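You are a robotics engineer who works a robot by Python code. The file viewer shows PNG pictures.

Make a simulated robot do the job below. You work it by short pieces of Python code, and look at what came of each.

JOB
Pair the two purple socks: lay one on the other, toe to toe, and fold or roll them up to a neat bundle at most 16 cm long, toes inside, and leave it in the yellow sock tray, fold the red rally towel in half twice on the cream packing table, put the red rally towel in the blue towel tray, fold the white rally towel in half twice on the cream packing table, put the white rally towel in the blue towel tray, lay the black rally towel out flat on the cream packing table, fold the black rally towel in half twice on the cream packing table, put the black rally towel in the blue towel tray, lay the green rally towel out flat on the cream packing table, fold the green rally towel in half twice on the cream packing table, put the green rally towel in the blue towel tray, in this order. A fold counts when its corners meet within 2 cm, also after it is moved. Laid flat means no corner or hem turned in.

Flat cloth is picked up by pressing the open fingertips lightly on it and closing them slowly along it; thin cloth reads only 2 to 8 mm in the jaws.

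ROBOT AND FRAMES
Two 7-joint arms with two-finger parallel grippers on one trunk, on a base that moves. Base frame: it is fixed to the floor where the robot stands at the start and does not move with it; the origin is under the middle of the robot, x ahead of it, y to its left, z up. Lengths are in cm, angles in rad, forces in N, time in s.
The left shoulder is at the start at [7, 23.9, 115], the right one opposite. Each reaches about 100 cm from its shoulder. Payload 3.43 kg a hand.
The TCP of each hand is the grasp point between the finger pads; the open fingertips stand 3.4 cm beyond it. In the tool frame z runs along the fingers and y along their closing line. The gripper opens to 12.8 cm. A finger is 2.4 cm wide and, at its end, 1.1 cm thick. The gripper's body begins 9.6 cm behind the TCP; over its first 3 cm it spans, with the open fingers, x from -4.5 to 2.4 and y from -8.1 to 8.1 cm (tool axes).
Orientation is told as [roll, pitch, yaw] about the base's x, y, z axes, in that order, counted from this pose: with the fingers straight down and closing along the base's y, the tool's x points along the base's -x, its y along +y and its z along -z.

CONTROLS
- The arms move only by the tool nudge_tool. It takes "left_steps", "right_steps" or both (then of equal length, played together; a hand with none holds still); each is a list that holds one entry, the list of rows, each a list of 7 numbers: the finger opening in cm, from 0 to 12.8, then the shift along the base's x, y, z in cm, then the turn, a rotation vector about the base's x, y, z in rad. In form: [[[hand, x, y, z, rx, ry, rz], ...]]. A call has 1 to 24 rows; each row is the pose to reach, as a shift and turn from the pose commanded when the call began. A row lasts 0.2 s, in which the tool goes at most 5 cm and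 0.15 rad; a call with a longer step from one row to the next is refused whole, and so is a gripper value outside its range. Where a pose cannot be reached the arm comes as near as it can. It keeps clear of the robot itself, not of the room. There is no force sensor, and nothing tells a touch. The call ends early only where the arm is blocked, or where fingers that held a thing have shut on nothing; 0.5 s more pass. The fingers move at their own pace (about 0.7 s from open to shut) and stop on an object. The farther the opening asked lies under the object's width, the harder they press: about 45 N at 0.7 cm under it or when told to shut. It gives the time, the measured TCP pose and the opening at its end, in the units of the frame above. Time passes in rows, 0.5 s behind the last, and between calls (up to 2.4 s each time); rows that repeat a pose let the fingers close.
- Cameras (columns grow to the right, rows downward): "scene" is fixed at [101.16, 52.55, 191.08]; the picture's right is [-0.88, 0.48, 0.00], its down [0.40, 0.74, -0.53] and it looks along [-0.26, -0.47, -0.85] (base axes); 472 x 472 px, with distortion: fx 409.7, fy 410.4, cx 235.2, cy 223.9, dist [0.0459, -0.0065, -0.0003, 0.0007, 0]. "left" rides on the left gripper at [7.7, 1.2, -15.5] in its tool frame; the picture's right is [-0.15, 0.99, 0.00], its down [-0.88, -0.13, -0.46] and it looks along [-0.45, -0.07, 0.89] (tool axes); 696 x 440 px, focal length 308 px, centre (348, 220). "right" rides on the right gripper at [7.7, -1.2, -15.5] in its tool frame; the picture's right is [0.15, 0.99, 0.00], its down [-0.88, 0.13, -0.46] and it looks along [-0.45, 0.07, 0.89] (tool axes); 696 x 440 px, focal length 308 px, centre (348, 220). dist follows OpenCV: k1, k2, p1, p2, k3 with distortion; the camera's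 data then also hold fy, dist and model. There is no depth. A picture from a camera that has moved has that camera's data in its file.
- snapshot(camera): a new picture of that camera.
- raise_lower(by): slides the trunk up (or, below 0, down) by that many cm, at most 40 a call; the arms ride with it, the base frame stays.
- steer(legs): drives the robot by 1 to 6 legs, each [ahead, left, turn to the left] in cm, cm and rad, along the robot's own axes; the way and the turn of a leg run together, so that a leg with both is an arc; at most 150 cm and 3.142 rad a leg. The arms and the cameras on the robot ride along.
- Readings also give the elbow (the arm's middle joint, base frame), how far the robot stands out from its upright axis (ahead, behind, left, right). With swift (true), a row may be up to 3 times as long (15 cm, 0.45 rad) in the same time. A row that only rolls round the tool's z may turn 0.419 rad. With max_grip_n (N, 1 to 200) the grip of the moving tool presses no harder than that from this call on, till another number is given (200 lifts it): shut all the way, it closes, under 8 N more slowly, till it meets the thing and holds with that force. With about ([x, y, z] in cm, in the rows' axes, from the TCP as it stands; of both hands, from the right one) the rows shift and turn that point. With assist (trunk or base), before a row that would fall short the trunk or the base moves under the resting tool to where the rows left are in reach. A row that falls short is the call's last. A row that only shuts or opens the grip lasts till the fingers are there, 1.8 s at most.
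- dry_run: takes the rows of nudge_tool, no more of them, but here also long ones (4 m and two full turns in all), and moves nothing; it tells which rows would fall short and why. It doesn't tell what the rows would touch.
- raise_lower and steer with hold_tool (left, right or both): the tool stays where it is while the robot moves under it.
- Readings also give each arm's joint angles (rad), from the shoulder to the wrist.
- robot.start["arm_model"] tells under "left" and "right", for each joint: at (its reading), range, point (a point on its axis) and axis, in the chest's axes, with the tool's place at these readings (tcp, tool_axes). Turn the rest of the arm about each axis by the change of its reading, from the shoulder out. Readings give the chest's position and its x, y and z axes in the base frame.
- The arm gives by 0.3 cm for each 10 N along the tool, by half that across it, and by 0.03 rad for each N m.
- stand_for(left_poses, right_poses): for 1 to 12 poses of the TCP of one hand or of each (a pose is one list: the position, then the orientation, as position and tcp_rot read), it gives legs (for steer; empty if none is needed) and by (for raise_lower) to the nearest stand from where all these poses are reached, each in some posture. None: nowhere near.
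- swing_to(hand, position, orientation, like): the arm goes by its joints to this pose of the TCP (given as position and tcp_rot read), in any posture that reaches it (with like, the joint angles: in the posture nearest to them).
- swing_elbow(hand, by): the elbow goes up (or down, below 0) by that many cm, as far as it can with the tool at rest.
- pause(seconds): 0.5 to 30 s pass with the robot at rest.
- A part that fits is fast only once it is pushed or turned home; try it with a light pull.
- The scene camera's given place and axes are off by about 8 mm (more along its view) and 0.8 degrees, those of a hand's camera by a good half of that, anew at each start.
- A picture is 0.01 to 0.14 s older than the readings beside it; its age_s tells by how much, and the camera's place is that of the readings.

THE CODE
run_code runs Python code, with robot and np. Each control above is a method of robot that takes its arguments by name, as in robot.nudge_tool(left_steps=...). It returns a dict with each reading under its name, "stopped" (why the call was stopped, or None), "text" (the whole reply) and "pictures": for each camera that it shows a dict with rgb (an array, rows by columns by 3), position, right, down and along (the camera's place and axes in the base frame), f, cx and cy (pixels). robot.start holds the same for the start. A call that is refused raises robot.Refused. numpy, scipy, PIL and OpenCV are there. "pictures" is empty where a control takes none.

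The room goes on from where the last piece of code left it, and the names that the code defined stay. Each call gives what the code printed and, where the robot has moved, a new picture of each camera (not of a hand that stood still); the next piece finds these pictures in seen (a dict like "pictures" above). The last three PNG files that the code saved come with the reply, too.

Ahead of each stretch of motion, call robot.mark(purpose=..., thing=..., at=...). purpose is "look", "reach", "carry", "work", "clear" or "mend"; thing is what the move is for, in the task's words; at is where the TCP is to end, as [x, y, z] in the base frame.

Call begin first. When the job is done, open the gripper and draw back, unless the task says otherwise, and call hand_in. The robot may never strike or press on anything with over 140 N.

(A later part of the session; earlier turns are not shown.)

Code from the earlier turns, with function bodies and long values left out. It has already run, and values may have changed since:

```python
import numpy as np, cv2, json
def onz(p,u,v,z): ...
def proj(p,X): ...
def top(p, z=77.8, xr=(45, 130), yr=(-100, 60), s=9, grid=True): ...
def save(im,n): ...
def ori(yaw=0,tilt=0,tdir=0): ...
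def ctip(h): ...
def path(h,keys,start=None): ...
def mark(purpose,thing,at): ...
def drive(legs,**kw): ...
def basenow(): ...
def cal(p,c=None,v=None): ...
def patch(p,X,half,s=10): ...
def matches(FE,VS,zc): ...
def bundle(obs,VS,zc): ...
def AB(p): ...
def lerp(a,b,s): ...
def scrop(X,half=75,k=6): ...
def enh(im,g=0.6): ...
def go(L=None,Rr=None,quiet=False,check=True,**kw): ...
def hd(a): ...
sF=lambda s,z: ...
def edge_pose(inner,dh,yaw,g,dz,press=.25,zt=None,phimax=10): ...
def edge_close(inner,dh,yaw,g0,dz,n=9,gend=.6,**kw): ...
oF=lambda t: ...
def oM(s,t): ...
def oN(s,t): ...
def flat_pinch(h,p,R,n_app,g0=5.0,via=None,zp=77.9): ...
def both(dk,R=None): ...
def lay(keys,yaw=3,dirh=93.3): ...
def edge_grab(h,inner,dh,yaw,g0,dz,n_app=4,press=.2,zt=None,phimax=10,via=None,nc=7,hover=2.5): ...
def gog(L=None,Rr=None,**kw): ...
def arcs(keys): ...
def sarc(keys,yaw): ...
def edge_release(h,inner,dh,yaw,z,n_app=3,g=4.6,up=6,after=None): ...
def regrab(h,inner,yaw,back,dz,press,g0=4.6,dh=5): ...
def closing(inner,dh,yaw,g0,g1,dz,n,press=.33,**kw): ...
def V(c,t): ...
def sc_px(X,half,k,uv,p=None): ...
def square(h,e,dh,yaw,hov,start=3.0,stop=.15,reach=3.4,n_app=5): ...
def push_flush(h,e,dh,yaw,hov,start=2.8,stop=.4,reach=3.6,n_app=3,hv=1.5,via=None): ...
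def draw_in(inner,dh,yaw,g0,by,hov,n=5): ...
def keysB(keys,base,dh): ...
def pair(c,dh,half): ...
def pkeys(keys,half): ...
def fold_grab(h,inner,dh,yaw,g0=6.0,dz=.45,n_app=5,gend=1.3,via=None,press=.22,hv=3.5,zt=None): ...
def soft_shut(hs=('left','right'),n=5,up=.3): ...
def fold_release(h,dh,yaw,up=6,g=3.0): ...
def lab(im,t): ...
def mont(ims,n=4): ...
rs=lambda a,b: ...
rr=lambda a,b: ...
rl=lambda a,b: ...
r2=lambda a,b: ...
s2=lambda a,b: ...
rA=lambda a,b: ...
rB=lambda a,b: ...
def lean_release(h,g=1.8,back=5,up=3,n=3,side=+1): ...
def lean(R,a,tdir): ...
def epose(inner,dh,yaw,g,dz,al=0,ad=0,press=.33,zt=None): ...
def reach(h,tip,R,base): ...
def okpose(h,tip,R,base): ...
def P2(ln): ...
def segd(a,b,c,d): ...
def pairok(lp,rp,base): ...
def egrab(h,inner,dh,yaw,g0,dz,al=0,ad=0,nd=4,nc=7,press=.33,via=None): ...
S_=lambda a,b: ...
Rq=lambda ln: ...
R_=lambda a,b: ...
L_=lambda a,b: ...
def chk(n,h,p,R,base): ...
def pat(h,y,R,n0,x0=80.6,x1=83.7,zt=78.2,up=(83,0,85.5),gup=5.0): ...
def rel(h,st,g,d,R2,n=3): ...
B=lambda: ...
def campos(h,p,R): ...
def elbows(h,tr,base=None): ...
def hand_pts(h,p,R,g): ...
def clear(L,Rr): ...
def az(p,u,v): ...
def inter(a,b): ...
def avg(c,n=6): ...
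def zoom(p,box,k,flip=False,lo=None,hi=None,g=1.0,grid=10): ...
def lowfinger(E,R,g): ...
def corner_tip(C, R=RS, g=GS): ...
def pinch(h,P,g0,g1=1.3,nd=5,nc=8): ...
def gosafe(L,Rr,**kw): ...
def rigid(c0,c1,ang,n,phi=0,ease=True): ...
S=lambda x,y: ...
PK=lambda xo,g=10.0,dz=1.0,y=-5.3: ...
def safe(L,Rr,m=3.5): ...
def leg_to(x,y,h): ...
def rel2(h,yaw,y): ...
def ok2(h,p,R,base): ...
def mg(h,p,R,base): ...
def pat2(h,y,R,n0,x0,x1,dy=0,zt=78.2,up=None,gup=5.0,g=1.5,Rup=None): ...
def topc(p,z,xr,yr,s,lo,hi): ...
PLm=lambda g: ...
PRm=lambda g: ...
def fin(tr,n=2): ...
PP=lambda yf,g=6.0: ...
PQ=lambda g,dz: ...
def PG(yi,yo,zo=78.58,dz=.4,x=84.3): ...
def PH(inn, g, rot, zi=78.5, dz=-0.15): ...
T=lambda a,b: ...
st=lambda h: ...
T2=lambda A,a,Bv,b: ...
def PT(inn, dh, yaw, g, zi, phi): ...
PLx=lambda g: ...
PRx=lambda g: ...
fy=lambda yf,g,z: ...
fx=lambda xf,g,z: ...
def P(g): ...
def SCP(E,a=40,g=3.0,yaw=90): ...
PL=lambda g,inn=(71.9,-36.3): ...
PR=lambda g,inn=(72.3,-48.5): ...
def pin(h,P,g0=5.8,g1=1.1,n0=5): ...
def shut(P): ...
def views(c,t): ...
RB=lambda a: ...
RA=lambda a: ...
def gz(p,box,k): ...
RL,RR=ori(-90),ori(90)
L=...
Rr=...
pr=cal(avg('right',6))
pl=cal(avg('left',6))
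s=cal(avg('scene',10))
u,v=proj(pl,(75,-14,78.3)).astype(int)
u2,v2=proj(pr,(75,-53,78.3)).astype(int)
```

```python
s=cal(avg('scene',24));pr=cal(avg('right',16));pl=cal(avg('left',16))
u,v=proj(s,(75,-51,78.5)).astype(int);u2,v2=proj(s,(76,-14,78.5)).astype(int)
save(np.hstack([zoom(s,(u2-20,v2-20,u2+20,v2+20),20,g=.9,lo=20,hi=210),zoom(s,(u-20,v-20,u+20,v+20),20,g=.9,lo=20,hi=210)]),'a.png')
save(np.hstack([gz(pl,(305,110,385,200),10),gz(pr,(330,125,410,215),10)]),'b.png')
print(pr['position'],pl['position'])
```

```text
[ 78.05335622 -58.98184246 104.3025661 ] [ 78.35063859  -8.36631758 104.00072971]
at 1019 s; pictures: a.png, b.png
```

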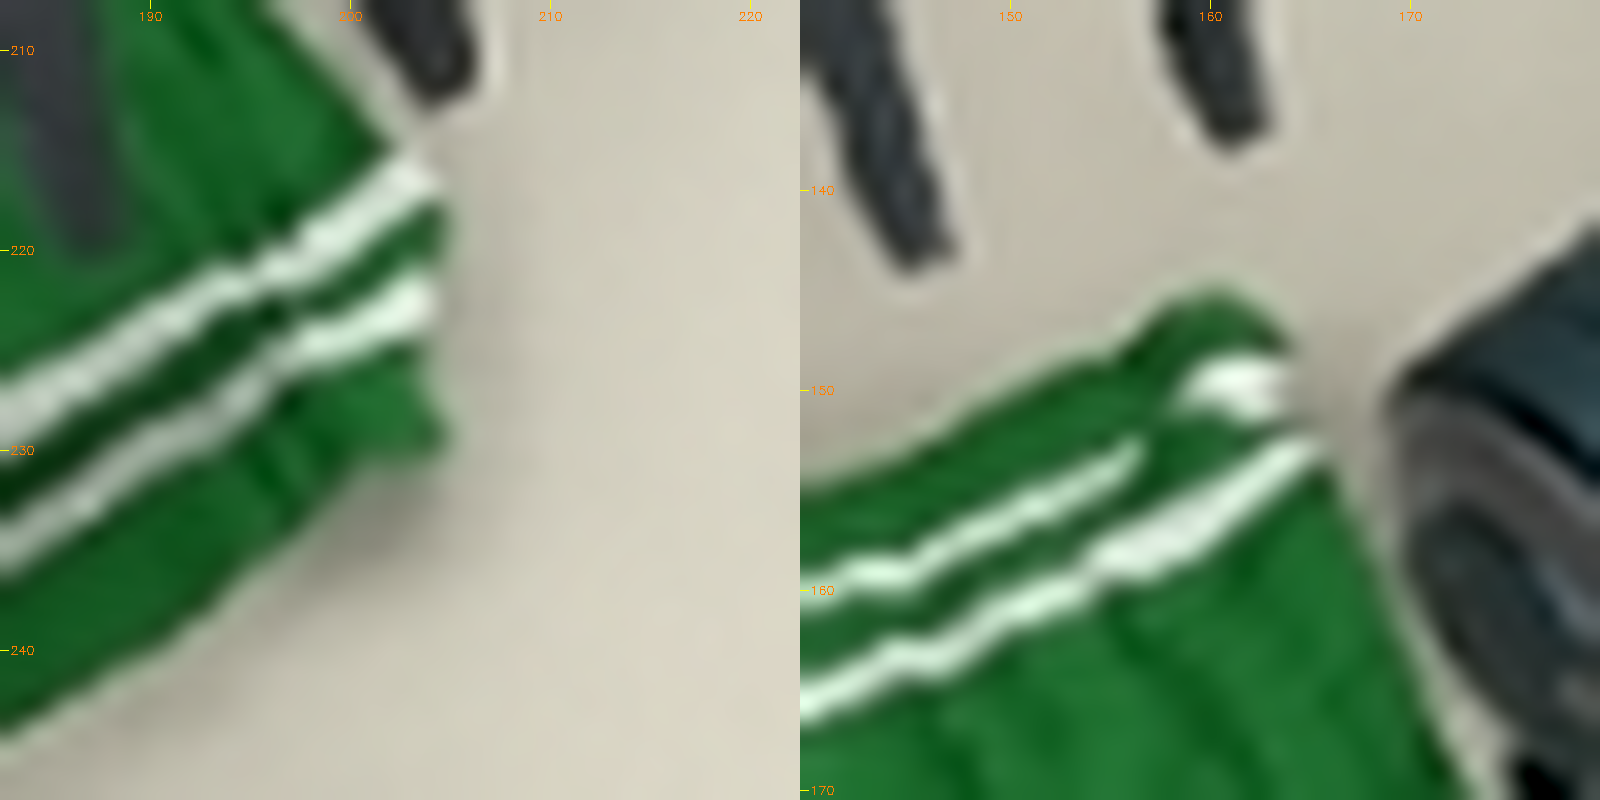

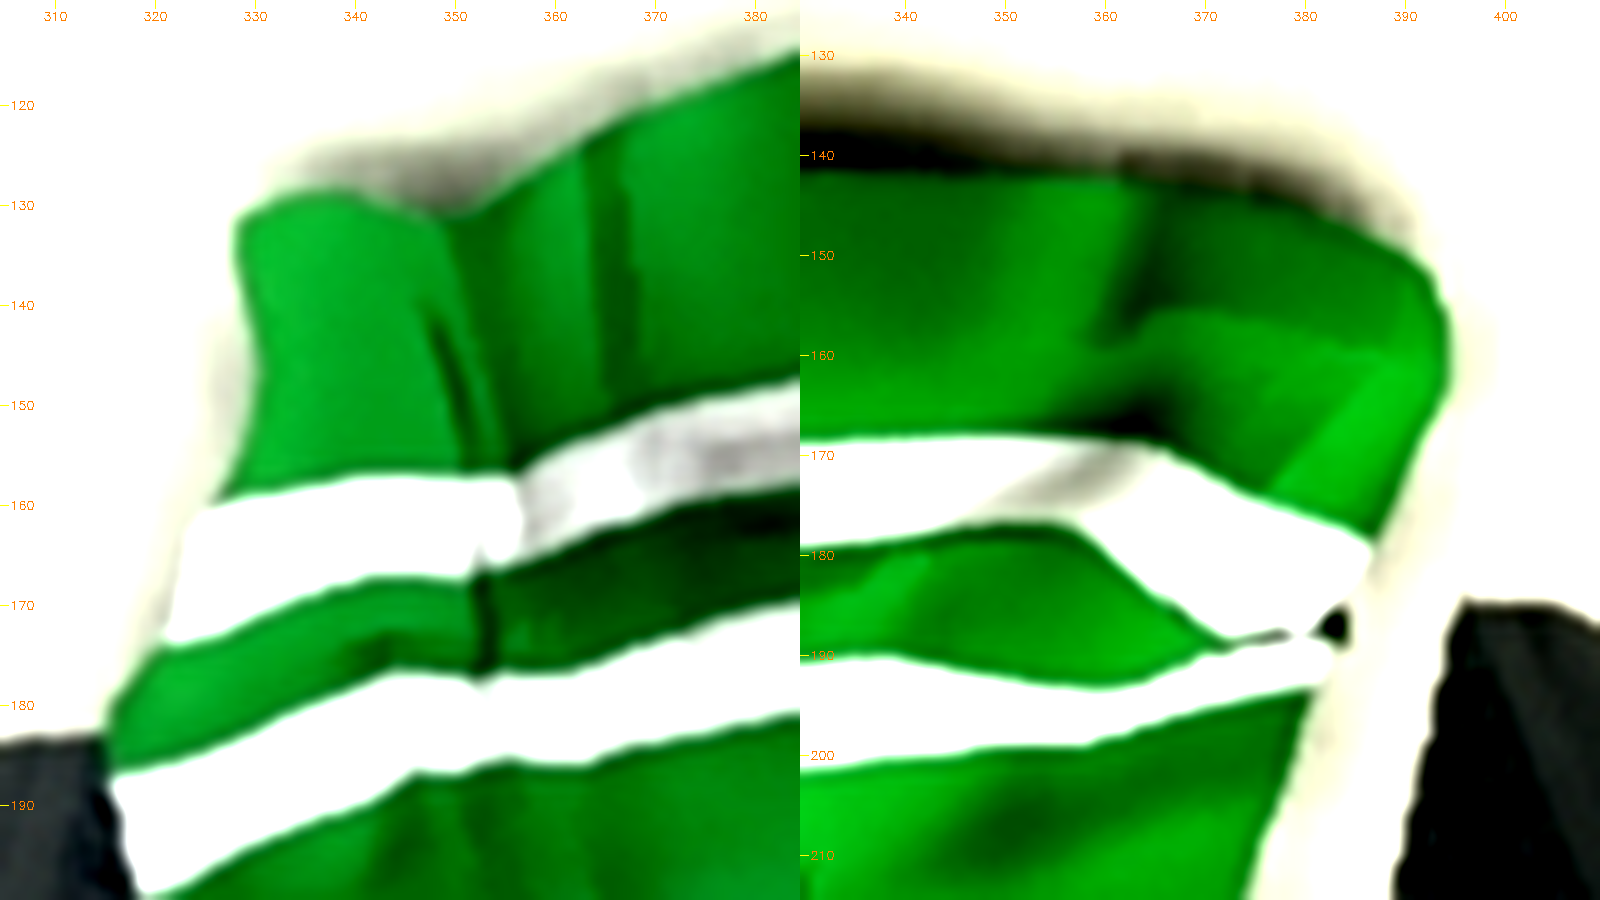

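```python
print('L corner',T2(pl,(328,132),s,(204.7,229.7)),'L hem ridge',T2(pl,(350,131),s,(200.3,231)),'L s1 end',T2(pl,(323,167),s,(204,222.5)),'L s2 end',T2(pl,(317,194),s,(203.7,216)))
print('L hem',T2(pl,(385,114),s,(193,237.5)))
print('R corner',T2(pr,(393,155),s,(161.5,145.3)),'R s1 end',T2(pr,(383,183),s,(163.7,149.7)),'R s2 end',T2(pr,(381.5,191),s,(165,153)),'R hem',T2(pr,(362,143),s,(156,147.5)))
print('far-left corner',T2(pl,(660,68),s,(133.3,265.5)),'far right',T2(pr,(46,90),s,(91,171.5)))
u,v=proj(s,(101,-12,78.2));print(u,v,proj(s,(101,-53.6,78.2)))
```

```text
L corner (array([ 76.02, -12.9 ,  79.37]), 0.01) L hem ridge (array([ 77.65, -12.95,  79.78]), 0.12) L s1 end (array([ 74.98, -15.71,  78.99]), 0.09) L s2 end (array([ 73.98, -18.  ,  79.04]), 0.13)
L hem (array([ 80.55, -12.23,  79.18]), 0.05)
R corner (array([ 73.49, -52.8 ,  79.63]), 0.15) R s1 end (array([ 73.75, -50.35,  79.73]), 0.07) R s2 end (array([ 73.7 , -49.34,  78.99]), 0.17) R hem (array([ 75.83, -53.25,  79.09]), 0.12)
far-left corner (array([100.63, -12.1 ,  79.06]), 0.01) far right (array([100.12, -53.76,  79.04]), 0.07)
132.88023173521734 267.58405937618227 [ 89.21915634 174.20622965]
at 1019 s; pictures: none, as the robot has not moved
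```

```python
mark('mend','green rally towel',(75.5,-18.8,85.5))
L=egrab('left',(77.0,-18.7),0,-90,4.8,.1,nd=3,via=[(4,(74.6,-18.7,81),ori(-90),4.8)])
L+=path('left',[(5,(75.6,-18.6,81.8),ori(-90,15,0),0.0)],start=L[-1])
safe(L,None);print(gosafe(L,None,max_grip_n=10))
pl=cal(avg('left',8));s=cal(avg('scene',12))
u,v=proj(s,(76,-15,80)).astype(int)
save(np.hstack([zoom(pl,(310,85,420,195),8,g=.8,lo=0,hi=160),zoom(s,(u-20,v-22,u+20,v+18),22,g=.9,lo=20,hi=210)]),'a.png')
```

```text
clear 23.8 [(np.float64(1.92), 0.041)]
!! t: 1023.7
left_position: [75.42, -18.65, 83.81]
left_tcp_rot: [0.194, 0.0, -1.573]
left_grip_width: 0.72
left_joint angles: [1.583, 0.731, -1.834, 2.203, 1.222, -1.347, -0.042]
left_elbow: [64.5, 13.8, 114.7]
right_position: [76.62, -51.47, 88.85]
right_tcp_rot: [0.003, -0.002, 1.571]
right_grip_width: 4.8
right_joint angles: [1.754, 0.623, -1.881, 2.021, 1.618, -1.321, -0.206]
right_elbow: [66.4, -82.9, 120.8]
left joints allow a turn about the tool's z of: [3.142, -3.142]
trunk travel left (down, up): [-63.1, 30.9]
robot x, y, heading: [23.44, -36.35, -0.003]
stands out: [60.0, 30.0, 58.0, 54.0]
chest position: [23.79, -36.29, 115.09]
chest axes: [[1.0, -0.003, -0.004], [0.003, 1.0, -0.0001], [0.004, 0.0001, 1.0]]
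stopped in row 20 (left hand): the held thing left the tool; the commanded pose is now the measured one
t 1023.7 stopped stopped in row 20 (left hand): the held thing left the tool; the commanded pose is now the measured one base [23.44, -36.35, -0.003] chest z 115.09
  left tip [ 76.08 -18.65  80.47] err [ 0.7  -0.05 -1.27] [ 0.     0.068 -0.002] grip 0.72 q [ 1.58  0.73 -1.83  2.2   1.22 -1.35 -0.04] elb [64.5, 13.8, 114.7]
  right tip [ 76.61 -51.46  85.45] err [ 0.12  0.03 -0.05] [0.002 0.003 0.   ] grip 4.8 q [ 1.75  0.62 -1.88  2.02  1.62 -1.32 -0.21] elb [66.4, -82.9, 120.8]
stopped/off: stopped in row 20 (left hand): the held thing left the tool; the commanded pose is now the measured one 1.5
at 1024 s; pictures: scene, left, a.png
```

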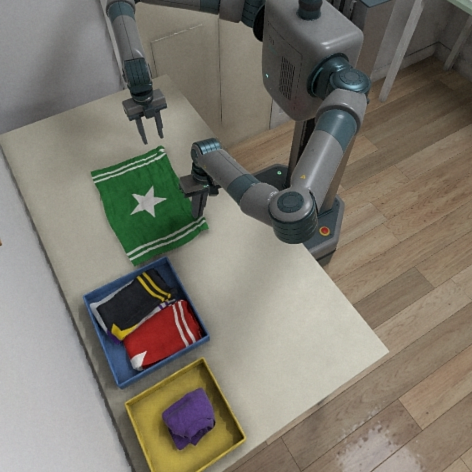

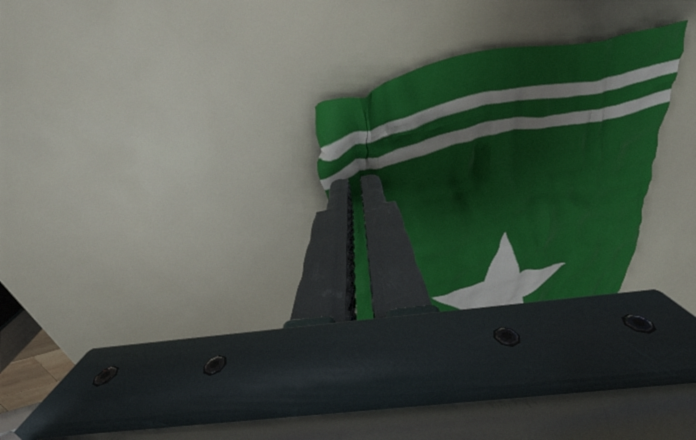

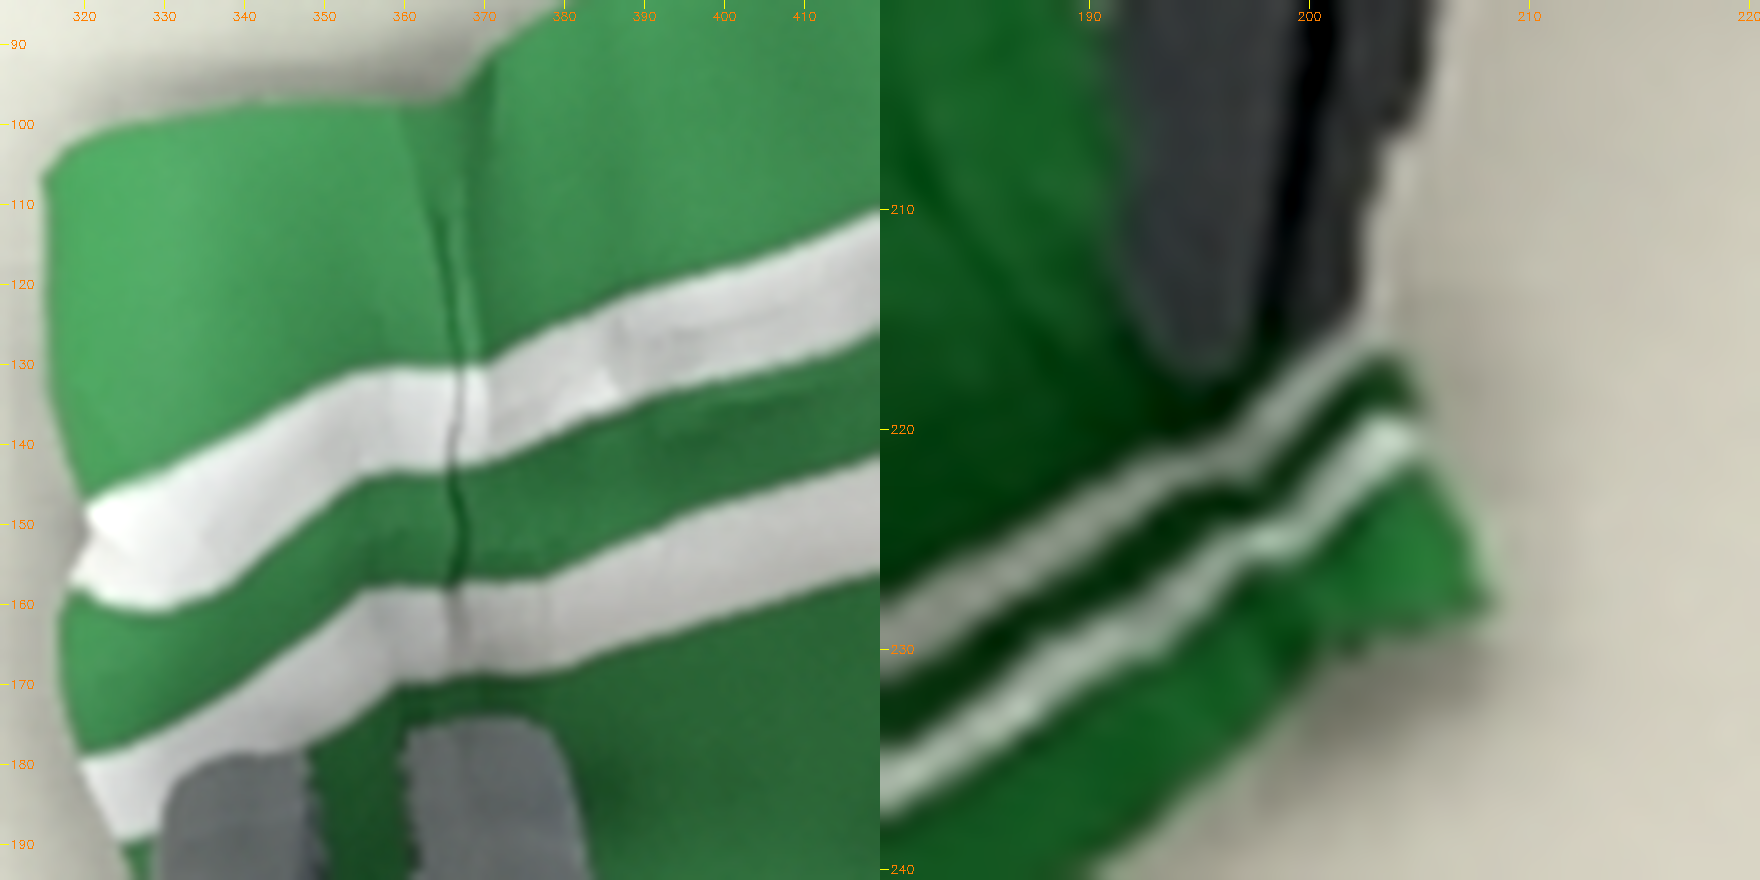

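```python
mark('clear','green rally towel',(76,-16,88.9))
L=path('left',[(5,(76,-16.3,85.5),ori(-90),4.8)])
safe(L,None);print(gosafe(L,None,max_grip_n=20))
PLx=pl
pr=cal(avg('right',8));pl=cal(avg('left',8));s=cal(avg('scene',16))
save(np.hstack([enh(top(pl,78.2,xr=(70,104),yr=(-26,-9),s=28),.7),enh(top(pr,78.2,xr=(70,104),yr=(-58,-41),s=28),.8)]),'a.png')
save(enh(top(s,78.2,xr=(62,110),yr=(-62,-5),s=16),.8),'b.png')
u,v=proj(pl,(75,-14,78.3)).astype(int);u2,v2=proj(pr,(75,-53,78.3)).astype(int)
save(np.hstack([zoom(pl,(u-50,v-45,u+70,v+65),7,g=.8,lo=0,hi=160),zoom(pr,(u2-70,v2-45,u2+50,v2+65),7,g=.8,lo=0,hi=220)]),'c.png')
```

```text
clear 24.3 [(np.float64(1.14), 0.039)]
t 1025.4 stopped None base [23.43, -36.35, -0.003] chest z 115.09
  left tip [ 75.98 -16.32  85.49] err [-0.03 -0.03 -0.01] [ 0.002 -0.002 -0.001] grip 4.74 q [ 1.67  0.76 -1.77  2.07  1.56 -1.42 -0.27] elb [63.5, 14.8, 117.7]
  right tip [ 76.61 -51.44  85.42] err [ 0.    0.02 -0.03] [0. 0. 0.] grip 4.8 q [ 1.75  0.62 -1.88  2.02  1.62 -1.32 -0.21] elb [66.4, -82.8, 120.8]
None
at 1025 s; pictures: scene, left, a.png, b.png, c.png
```

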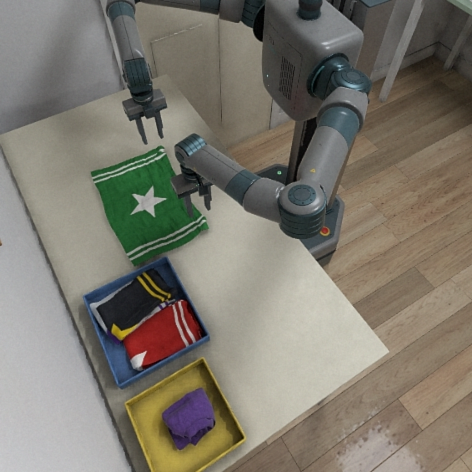

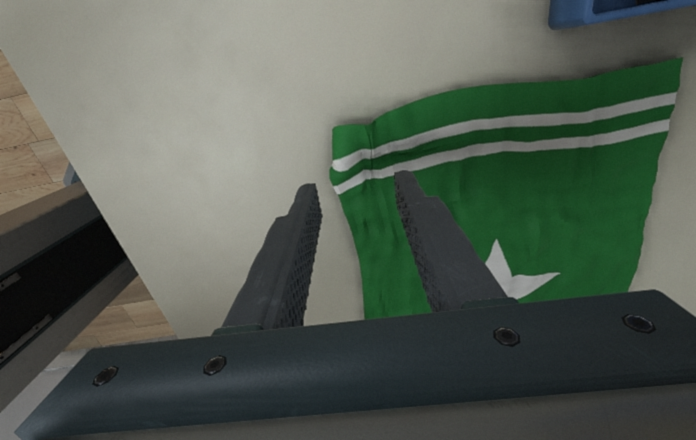

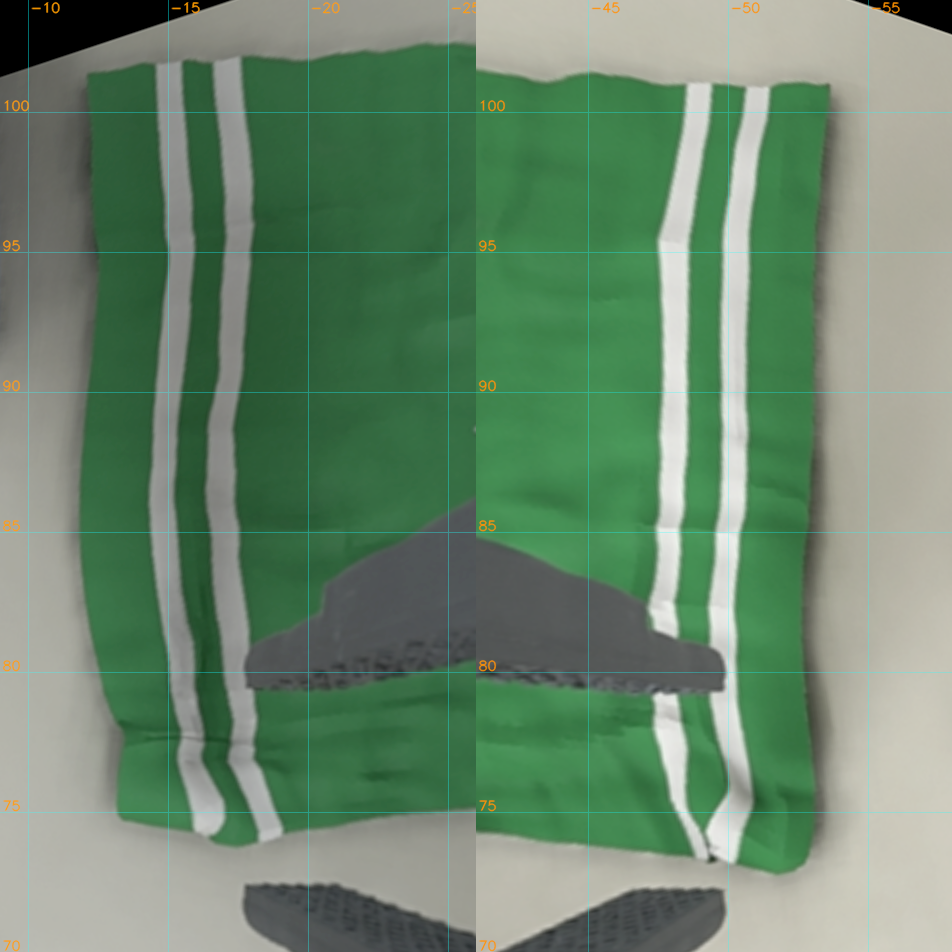

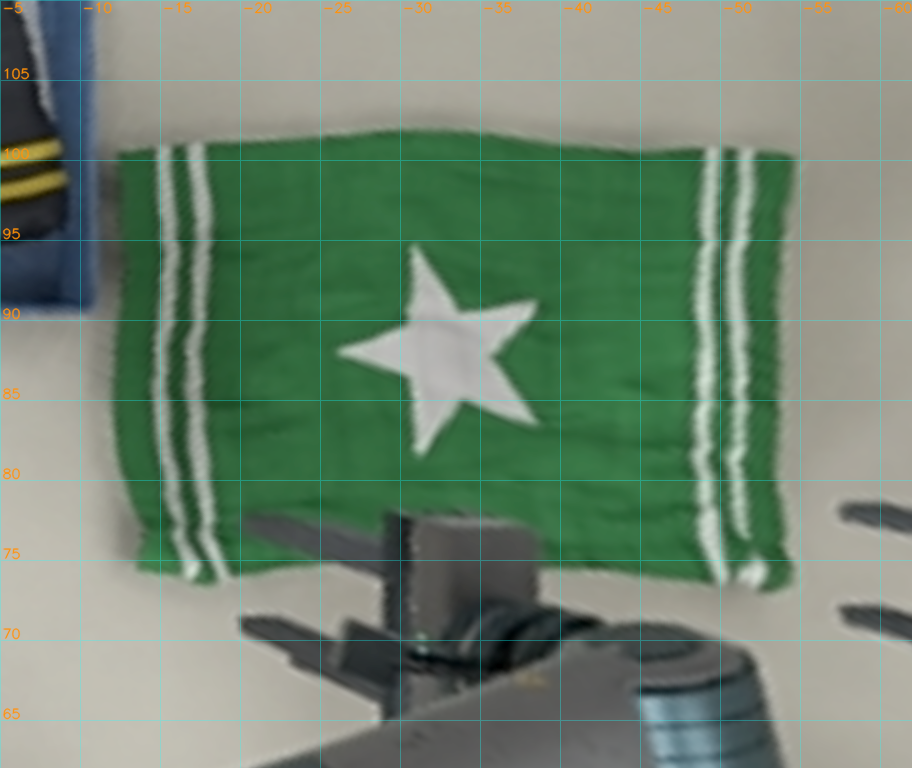

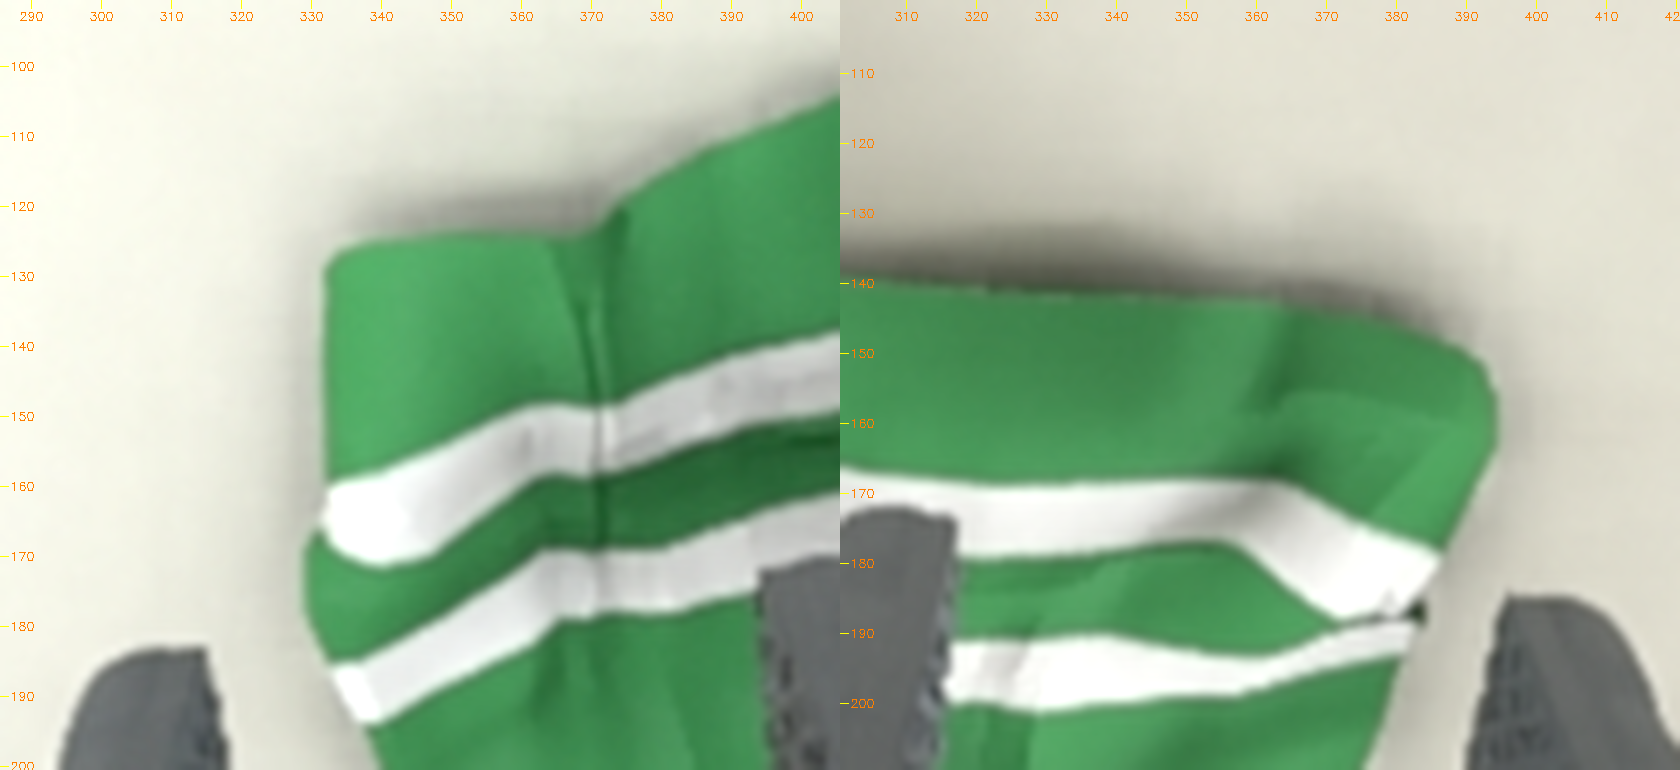

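```python
import linecache
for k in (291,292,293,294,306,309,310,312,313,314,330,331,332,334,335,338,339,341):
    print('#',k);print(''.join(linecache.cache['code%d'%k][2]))
s=cal(avg('scene',4));pl=cal(avg('left',4));pr=cal(avg('right',4))
save(topc(s,78.3,(55,125),(-65,25),11,10,220),'a.png');save(enh(pl['rgb']),'b.png');save(enh(pr['rgb']),'c.png')
```

```text
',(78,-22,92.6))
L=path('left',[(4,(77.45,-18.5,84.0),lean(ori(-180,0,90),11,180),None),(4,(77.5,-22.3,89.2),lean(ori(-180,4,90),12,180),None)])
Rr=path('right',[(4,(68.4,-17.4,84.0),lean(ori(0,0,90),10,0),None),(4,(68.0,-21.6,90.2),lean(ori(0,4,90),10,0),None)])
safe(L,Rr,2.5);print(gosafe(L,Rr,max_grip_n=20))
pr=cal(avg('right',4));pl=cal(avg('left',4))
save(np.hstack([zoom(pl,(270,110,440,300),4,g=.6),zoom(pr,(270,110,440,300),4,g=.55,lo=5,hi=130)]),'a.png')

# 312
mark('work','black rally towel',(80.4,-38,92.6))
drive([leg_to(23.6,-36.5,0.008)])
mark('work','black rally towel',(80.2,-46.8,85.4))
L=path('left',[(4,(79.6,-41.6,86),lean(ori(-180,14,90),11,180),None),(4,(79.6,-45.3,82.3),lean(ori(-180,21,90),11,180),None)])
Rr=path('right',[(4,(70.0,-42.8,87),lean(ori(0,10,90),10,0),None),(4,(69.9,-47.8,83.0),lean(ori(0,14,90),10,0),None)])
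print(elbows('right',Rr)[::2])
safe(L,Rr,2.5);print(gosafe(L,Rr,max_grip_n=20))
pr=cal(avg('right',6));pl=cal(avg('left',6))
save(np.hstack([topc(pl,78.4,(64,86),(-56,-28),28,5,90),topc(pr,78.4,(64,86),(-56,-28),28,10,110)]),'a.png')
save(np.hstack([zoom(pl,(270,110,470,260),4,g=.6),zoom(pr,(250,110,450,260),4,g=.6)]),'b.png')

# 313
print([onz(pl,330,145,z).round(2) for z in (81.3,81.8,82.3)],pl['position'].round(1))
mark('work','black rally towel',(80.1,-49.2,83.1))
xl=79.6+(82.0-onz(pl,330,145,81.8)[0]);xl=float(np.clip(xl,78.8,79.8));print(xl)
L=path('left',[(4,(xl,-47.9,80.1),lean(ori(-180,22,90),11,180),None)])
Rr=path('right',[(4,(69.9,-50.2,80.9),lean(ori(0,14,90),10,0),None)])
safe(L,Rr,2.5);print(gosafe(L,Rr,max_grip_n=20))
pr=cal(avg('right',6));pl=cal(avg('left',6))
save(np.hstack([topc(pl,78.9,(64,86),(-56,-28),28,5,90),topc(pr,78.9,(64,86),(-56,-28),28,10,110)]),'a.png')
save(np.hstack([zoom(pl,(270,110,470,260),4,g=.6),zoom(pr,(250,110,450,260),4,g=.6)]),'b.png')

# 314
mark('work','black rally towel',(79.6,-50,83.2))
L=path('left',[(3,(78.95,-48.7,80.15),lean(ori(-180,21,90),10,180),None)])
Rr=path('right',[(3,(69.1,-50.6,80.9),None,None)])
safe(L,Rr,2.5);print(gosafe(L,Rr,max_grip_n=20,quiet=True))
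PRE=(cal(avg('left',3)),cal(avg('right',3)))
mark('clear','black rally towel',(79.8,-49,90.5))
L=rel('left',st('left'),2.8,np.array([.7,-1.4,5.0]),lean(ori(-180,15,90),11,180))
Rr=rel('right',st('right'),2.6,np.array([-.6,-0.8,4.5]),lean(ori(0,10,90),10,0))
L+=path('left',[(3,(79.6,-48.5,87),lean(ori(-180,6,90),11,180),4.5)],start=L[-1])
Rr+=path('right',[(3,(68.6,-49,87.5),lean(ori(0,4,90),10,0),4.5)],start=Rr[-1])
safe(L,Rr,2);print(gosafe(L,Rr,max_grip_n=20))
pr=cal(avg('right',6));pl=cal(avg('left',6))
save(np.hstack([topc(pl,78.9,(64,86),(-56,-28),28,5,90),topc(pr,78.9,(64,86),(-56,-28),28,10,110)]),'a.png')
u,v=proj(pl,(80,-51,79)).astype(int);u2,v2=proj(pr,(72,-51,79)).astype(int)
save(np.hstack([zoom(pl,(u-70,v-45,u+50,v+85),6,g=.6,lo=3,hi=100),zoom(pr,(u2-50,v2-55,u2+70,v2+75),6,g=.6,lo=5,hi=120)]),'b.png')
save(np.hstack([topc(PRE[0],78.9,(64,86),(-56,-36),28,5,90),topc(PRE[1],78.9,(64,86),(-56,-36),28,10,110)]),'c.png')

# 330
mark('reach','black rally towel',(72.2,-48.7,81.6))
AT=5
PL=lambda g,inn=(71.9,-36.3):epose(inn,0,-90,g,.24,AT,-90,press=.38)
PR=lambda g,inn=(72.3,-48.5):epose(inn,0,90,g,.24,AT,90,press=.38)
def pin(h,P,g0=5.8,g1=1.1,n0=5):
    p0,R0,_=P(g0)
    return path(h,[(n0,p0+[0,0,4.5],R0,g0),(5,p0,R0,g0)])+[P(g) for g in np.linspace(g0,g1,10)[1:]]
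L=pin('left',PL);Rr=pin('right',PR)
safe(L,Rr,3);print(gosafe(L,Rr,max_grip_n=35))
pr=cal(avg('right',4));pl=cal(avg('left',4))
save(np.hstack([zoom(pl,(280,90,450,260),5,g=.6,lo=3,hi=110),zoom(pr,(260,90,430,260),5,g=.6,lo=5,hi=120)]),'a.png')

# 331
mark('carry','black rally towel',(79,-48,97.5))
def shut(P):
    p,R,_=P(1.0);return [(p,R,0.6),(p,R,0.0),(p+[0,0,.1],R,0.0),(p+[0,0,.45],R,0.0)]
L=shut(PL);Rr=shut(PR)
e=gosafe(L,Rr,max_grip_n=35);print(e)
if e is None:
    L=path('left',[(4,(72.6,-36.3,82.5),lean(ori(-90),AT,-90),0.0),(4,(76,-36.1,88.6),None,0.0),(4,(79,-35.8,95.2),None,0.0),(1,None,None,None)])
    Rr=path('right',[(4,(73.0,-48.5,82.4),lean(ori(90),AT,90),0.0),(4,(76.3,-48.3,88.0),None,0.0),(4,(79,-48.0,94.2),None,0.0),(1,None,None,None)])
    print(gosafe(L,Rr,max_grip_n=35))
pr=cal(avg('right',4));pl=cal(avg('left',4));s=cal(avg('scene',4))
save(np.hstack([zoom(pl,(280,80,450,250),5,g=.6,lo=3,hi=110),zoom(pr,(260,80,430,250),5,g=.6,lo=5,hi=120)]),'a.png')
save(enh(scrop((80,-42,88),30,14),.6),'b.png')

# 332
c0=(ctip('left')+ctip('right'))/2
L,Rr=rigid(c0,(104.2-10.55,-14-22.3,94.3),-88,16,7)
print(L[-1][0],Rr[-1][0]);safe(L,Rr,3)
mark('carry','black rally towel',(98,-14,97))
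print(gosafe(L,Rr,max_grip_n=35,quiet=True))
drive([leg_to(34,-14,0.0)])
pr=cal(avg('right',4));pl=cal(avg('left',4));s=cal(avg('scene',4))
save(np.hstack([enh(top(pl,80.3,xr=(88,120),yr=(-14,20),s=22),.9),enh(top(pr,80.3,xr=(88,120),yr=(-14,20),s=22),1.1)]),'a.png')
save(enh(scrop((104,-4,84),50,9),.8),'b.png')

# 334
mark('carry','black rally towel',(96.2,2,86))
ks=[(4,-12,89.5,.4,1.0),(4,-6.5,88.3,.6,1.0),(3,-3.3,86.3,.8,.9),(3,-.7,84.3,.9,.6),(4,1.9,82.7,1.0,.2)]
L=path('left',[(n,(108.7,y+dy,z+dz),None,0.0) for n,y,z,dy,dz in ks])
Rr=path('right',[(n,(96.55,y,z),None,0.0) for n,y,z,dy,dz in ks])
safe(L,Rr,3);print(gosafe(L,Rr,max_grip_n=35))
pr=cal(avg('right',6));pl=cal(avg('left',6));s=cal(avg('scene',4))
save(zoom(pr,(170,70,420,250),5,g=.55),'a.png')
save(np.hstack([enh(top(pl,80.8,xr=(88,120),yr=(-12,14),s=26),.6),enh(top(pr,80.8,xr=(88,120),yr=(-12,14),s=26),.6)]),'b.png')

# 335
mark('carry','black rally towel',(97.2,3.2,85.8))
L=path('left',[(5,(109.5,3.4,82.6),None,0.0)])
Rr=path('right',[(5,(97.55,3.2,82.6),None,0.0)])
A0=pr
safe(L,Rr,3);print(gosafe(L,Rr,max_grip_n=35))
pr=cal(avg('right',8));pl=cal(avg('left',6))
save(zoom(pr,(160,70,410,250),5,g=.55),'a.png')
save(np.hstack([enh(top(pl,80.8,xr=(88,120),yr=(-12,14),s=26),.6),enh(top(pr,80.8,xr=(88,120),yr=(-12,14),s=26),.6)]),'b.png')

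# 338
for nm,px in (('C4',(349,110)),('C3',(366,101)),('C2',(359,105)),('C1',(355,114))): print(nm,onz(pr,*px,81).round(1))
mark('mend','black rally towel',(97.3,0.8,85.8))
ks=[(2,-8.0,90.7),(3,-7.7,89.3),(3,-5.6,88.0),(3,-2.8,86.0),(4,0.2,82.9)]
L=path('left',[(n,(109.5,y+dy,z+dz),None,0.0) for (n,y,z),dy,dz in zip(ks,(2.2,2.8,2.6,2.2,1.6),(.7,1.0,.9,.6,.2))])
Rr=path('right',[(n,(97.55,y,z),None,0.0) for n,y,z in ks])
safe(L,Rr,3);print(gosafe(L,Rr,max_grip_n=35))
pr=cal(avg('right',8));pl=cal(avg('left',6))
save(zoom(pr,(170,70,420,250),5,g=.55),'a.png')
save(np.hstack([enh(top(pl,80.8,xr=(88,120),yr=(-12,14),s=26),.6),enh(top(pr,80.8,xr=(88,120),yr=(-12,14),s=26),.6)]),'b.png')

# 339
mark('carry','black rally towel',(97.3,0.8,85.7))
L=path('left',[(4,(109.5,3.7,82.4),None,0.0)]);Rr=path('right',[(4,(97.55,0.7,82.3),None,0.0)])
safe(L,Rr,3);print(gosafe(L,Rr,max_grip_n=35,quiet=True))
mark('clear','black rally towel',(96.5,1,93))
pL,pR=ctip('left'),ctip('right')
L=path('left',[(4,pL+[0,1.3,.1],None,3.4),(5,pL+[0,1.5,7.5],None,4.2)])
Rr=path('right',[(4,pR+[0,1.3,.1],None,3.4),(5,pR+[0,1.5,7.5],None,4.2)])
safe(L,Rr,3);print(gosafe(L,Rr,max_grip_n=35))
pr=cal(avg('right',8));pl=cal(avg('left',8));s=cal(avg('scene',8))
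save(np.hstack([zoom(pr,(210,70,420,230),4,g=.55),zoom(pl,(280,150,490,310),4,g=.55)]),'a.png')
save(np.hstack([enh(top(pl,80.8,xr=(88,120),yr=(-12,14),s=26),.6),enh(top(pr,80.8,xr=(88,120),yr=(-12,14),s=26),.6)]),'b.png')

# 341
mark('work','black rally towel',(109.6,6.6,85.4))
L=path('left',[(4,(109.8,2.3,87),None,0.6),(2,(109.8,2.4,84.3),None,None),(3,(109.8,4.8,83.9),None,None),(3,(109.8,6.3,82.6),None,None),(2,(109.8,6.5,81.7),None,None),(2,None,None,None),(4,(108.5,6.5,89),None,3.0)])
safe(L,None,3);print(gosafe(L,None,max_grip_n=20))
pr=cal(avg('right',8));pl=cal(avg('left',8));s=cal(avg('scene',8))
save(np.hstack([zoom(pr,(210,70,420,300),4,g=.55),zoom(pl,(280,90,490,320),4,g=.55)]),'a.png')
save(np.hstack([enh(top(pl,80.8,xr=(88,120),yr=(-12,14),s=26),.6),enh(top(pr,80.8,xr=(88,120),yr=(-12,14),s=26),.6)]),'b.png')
at 1025 s; pictures: a.png, b.png, c.png
```

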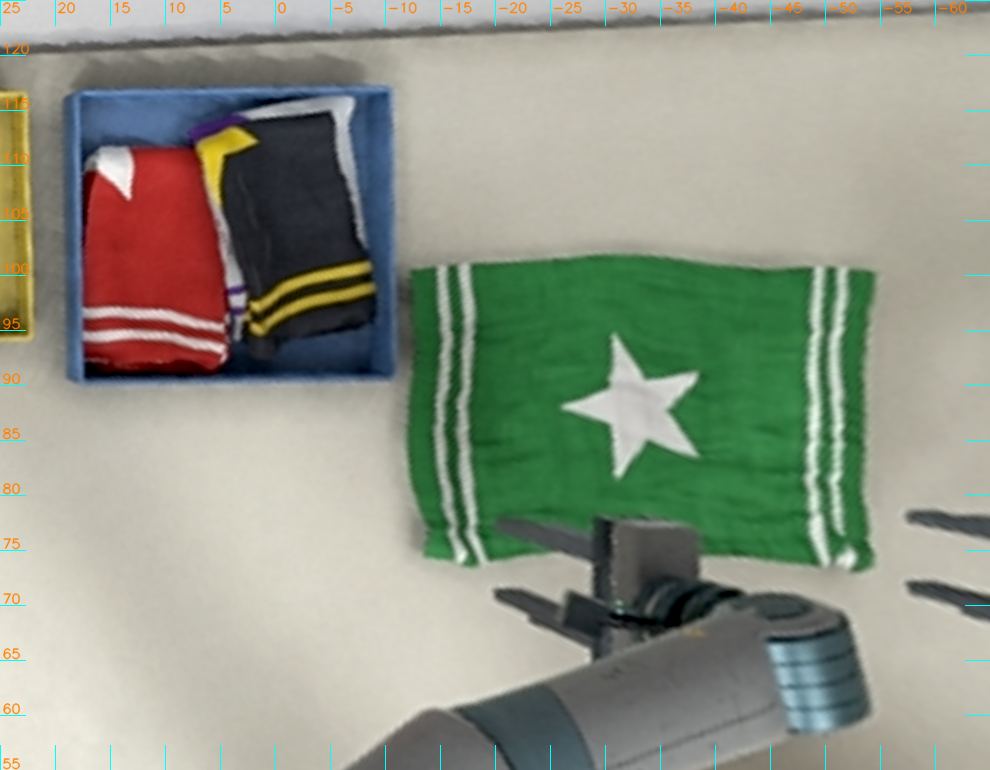

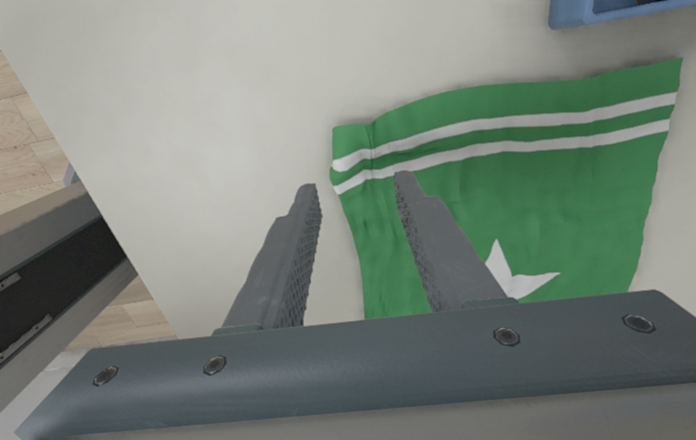

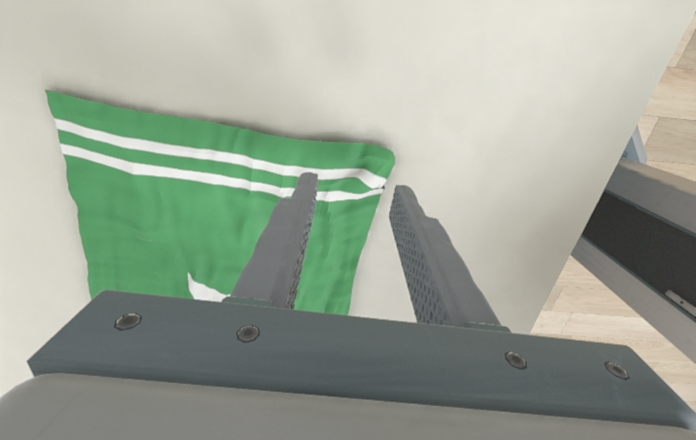

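```python
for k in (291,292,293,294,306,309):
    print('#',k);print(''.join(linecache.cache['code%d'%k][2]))
save(np.hstack([gz(pl,(310,100,430,220),7),gz(pr,(300,120,420,240),7)]),'a.png')
save(np.hstack([topc(pl,78.4,(68,106),(-34,-6),22,30,220),topc(pr,78.4,(68,106),(-60,-32),22,30,220)]),'b.png')
```

```text
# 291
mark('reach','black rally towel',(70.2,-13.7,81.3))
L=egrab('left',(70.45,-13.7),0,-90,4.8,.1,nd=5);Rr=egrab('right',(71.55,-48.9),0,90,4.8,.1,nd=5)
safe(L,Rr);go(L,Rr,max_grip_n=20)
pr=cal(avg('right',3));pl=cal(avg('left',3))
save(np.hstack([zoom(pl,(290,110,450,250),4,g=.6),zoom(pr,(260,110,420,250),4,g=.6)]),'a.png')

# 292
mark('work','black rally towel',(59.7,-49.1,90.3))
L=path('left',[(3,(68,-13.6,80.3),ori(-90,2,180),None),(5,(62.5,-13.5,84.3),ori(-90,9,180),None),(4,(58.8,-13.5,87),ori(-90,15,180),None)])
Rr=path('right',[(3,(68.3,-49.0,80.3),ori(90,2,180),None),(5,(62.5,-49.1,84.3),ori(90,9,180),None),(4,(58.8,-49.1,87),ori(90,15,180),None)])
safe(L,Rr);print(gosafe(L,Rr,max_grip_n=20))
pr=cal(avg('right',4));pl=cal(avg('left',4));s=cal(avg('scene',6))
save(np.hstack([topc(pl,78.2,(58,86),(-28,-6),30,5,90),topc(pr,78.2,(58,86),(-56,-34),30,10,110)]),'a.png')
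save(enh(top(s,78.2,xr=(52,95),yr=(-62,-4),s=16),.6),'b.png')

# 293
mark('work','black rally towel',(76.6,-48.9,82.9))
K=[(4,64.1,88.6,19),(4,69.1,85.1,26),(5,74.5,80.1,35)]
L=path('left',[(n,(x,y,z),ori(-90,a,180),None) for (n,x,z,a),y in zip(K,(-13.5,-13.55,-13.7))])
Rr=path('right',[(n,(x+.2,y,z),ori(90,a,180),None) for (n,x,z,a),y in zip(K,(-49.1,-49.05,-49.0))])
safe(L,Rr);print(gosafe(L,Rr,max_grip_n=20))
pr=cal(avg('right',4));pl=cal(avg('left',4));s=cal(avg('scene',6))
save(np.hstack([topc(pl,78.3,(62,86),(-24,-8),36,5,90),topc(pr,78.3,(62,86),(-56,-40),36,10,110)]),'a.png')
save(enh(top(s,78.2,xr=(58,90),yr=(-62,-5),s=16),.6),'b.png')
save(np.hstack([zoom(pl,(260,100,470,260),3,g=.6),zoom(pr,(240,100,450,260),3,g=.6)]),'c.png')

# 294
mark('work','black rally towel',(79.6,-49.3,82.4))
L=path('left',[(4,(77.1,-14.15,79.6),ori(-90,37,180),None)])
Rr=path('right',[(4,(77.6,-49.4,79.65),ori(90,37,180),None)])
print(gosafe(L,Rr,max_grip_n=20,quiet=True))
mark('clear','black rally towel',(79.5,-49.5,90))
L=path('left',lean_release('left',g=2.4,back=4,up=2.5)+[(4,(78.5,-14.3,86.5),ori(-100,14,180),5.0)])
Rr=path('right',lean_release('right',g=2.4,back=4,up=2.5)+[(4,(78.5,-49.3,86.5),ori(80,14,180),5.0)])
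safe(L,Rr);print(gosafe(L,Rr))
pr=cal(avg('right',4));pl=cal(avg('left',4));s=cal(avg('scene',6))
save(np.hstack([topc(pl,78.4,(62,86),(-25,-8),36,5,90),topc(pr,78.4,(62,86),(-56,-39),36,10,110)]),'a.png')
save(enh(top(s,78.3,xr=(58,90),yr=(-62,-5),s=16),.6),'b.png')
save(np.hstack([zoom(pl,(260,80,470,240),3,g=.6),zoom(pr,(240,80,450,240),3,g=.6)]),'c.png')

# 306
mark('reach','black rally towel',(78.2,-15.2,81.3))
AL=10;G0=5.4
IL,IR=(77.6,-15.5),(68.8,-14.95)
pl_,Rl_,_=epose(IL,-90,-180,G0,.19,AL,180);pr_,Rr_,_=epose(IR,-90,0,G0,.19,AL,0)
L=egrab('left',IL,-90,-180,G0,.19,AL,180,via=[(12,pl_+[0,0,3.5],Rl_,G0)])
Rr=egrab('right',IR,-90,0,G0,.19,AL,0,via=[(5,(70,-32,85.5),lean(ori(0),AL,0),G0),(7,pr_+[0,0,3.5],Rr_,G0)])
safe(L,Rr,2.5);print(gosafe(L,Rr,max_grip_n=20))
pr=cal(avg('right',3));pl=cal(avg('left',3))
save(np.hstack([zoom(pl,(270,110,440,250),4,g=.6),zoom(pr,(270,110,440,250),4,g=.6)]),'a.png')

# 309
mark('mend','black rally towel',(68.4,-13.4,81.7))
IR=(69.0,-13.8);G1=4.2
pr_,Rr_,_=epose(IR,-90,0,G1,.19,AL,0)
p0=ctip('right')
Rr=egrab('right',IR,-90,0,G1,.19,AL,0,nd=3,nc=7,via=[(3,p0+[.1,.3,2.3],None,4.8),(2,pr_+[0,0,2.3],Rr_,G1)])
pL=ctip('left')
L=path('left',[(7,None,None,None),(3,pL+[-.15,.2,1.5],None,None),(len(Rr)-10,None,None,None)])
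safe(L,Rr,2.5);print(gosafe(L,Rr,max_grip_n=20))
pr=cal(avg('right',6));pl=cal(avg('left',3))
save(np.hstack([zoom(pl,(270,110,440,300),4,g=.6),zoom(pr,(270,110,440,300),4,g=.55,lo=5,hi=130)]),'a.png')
at 1025 s; pictures: a.png, b.png
```

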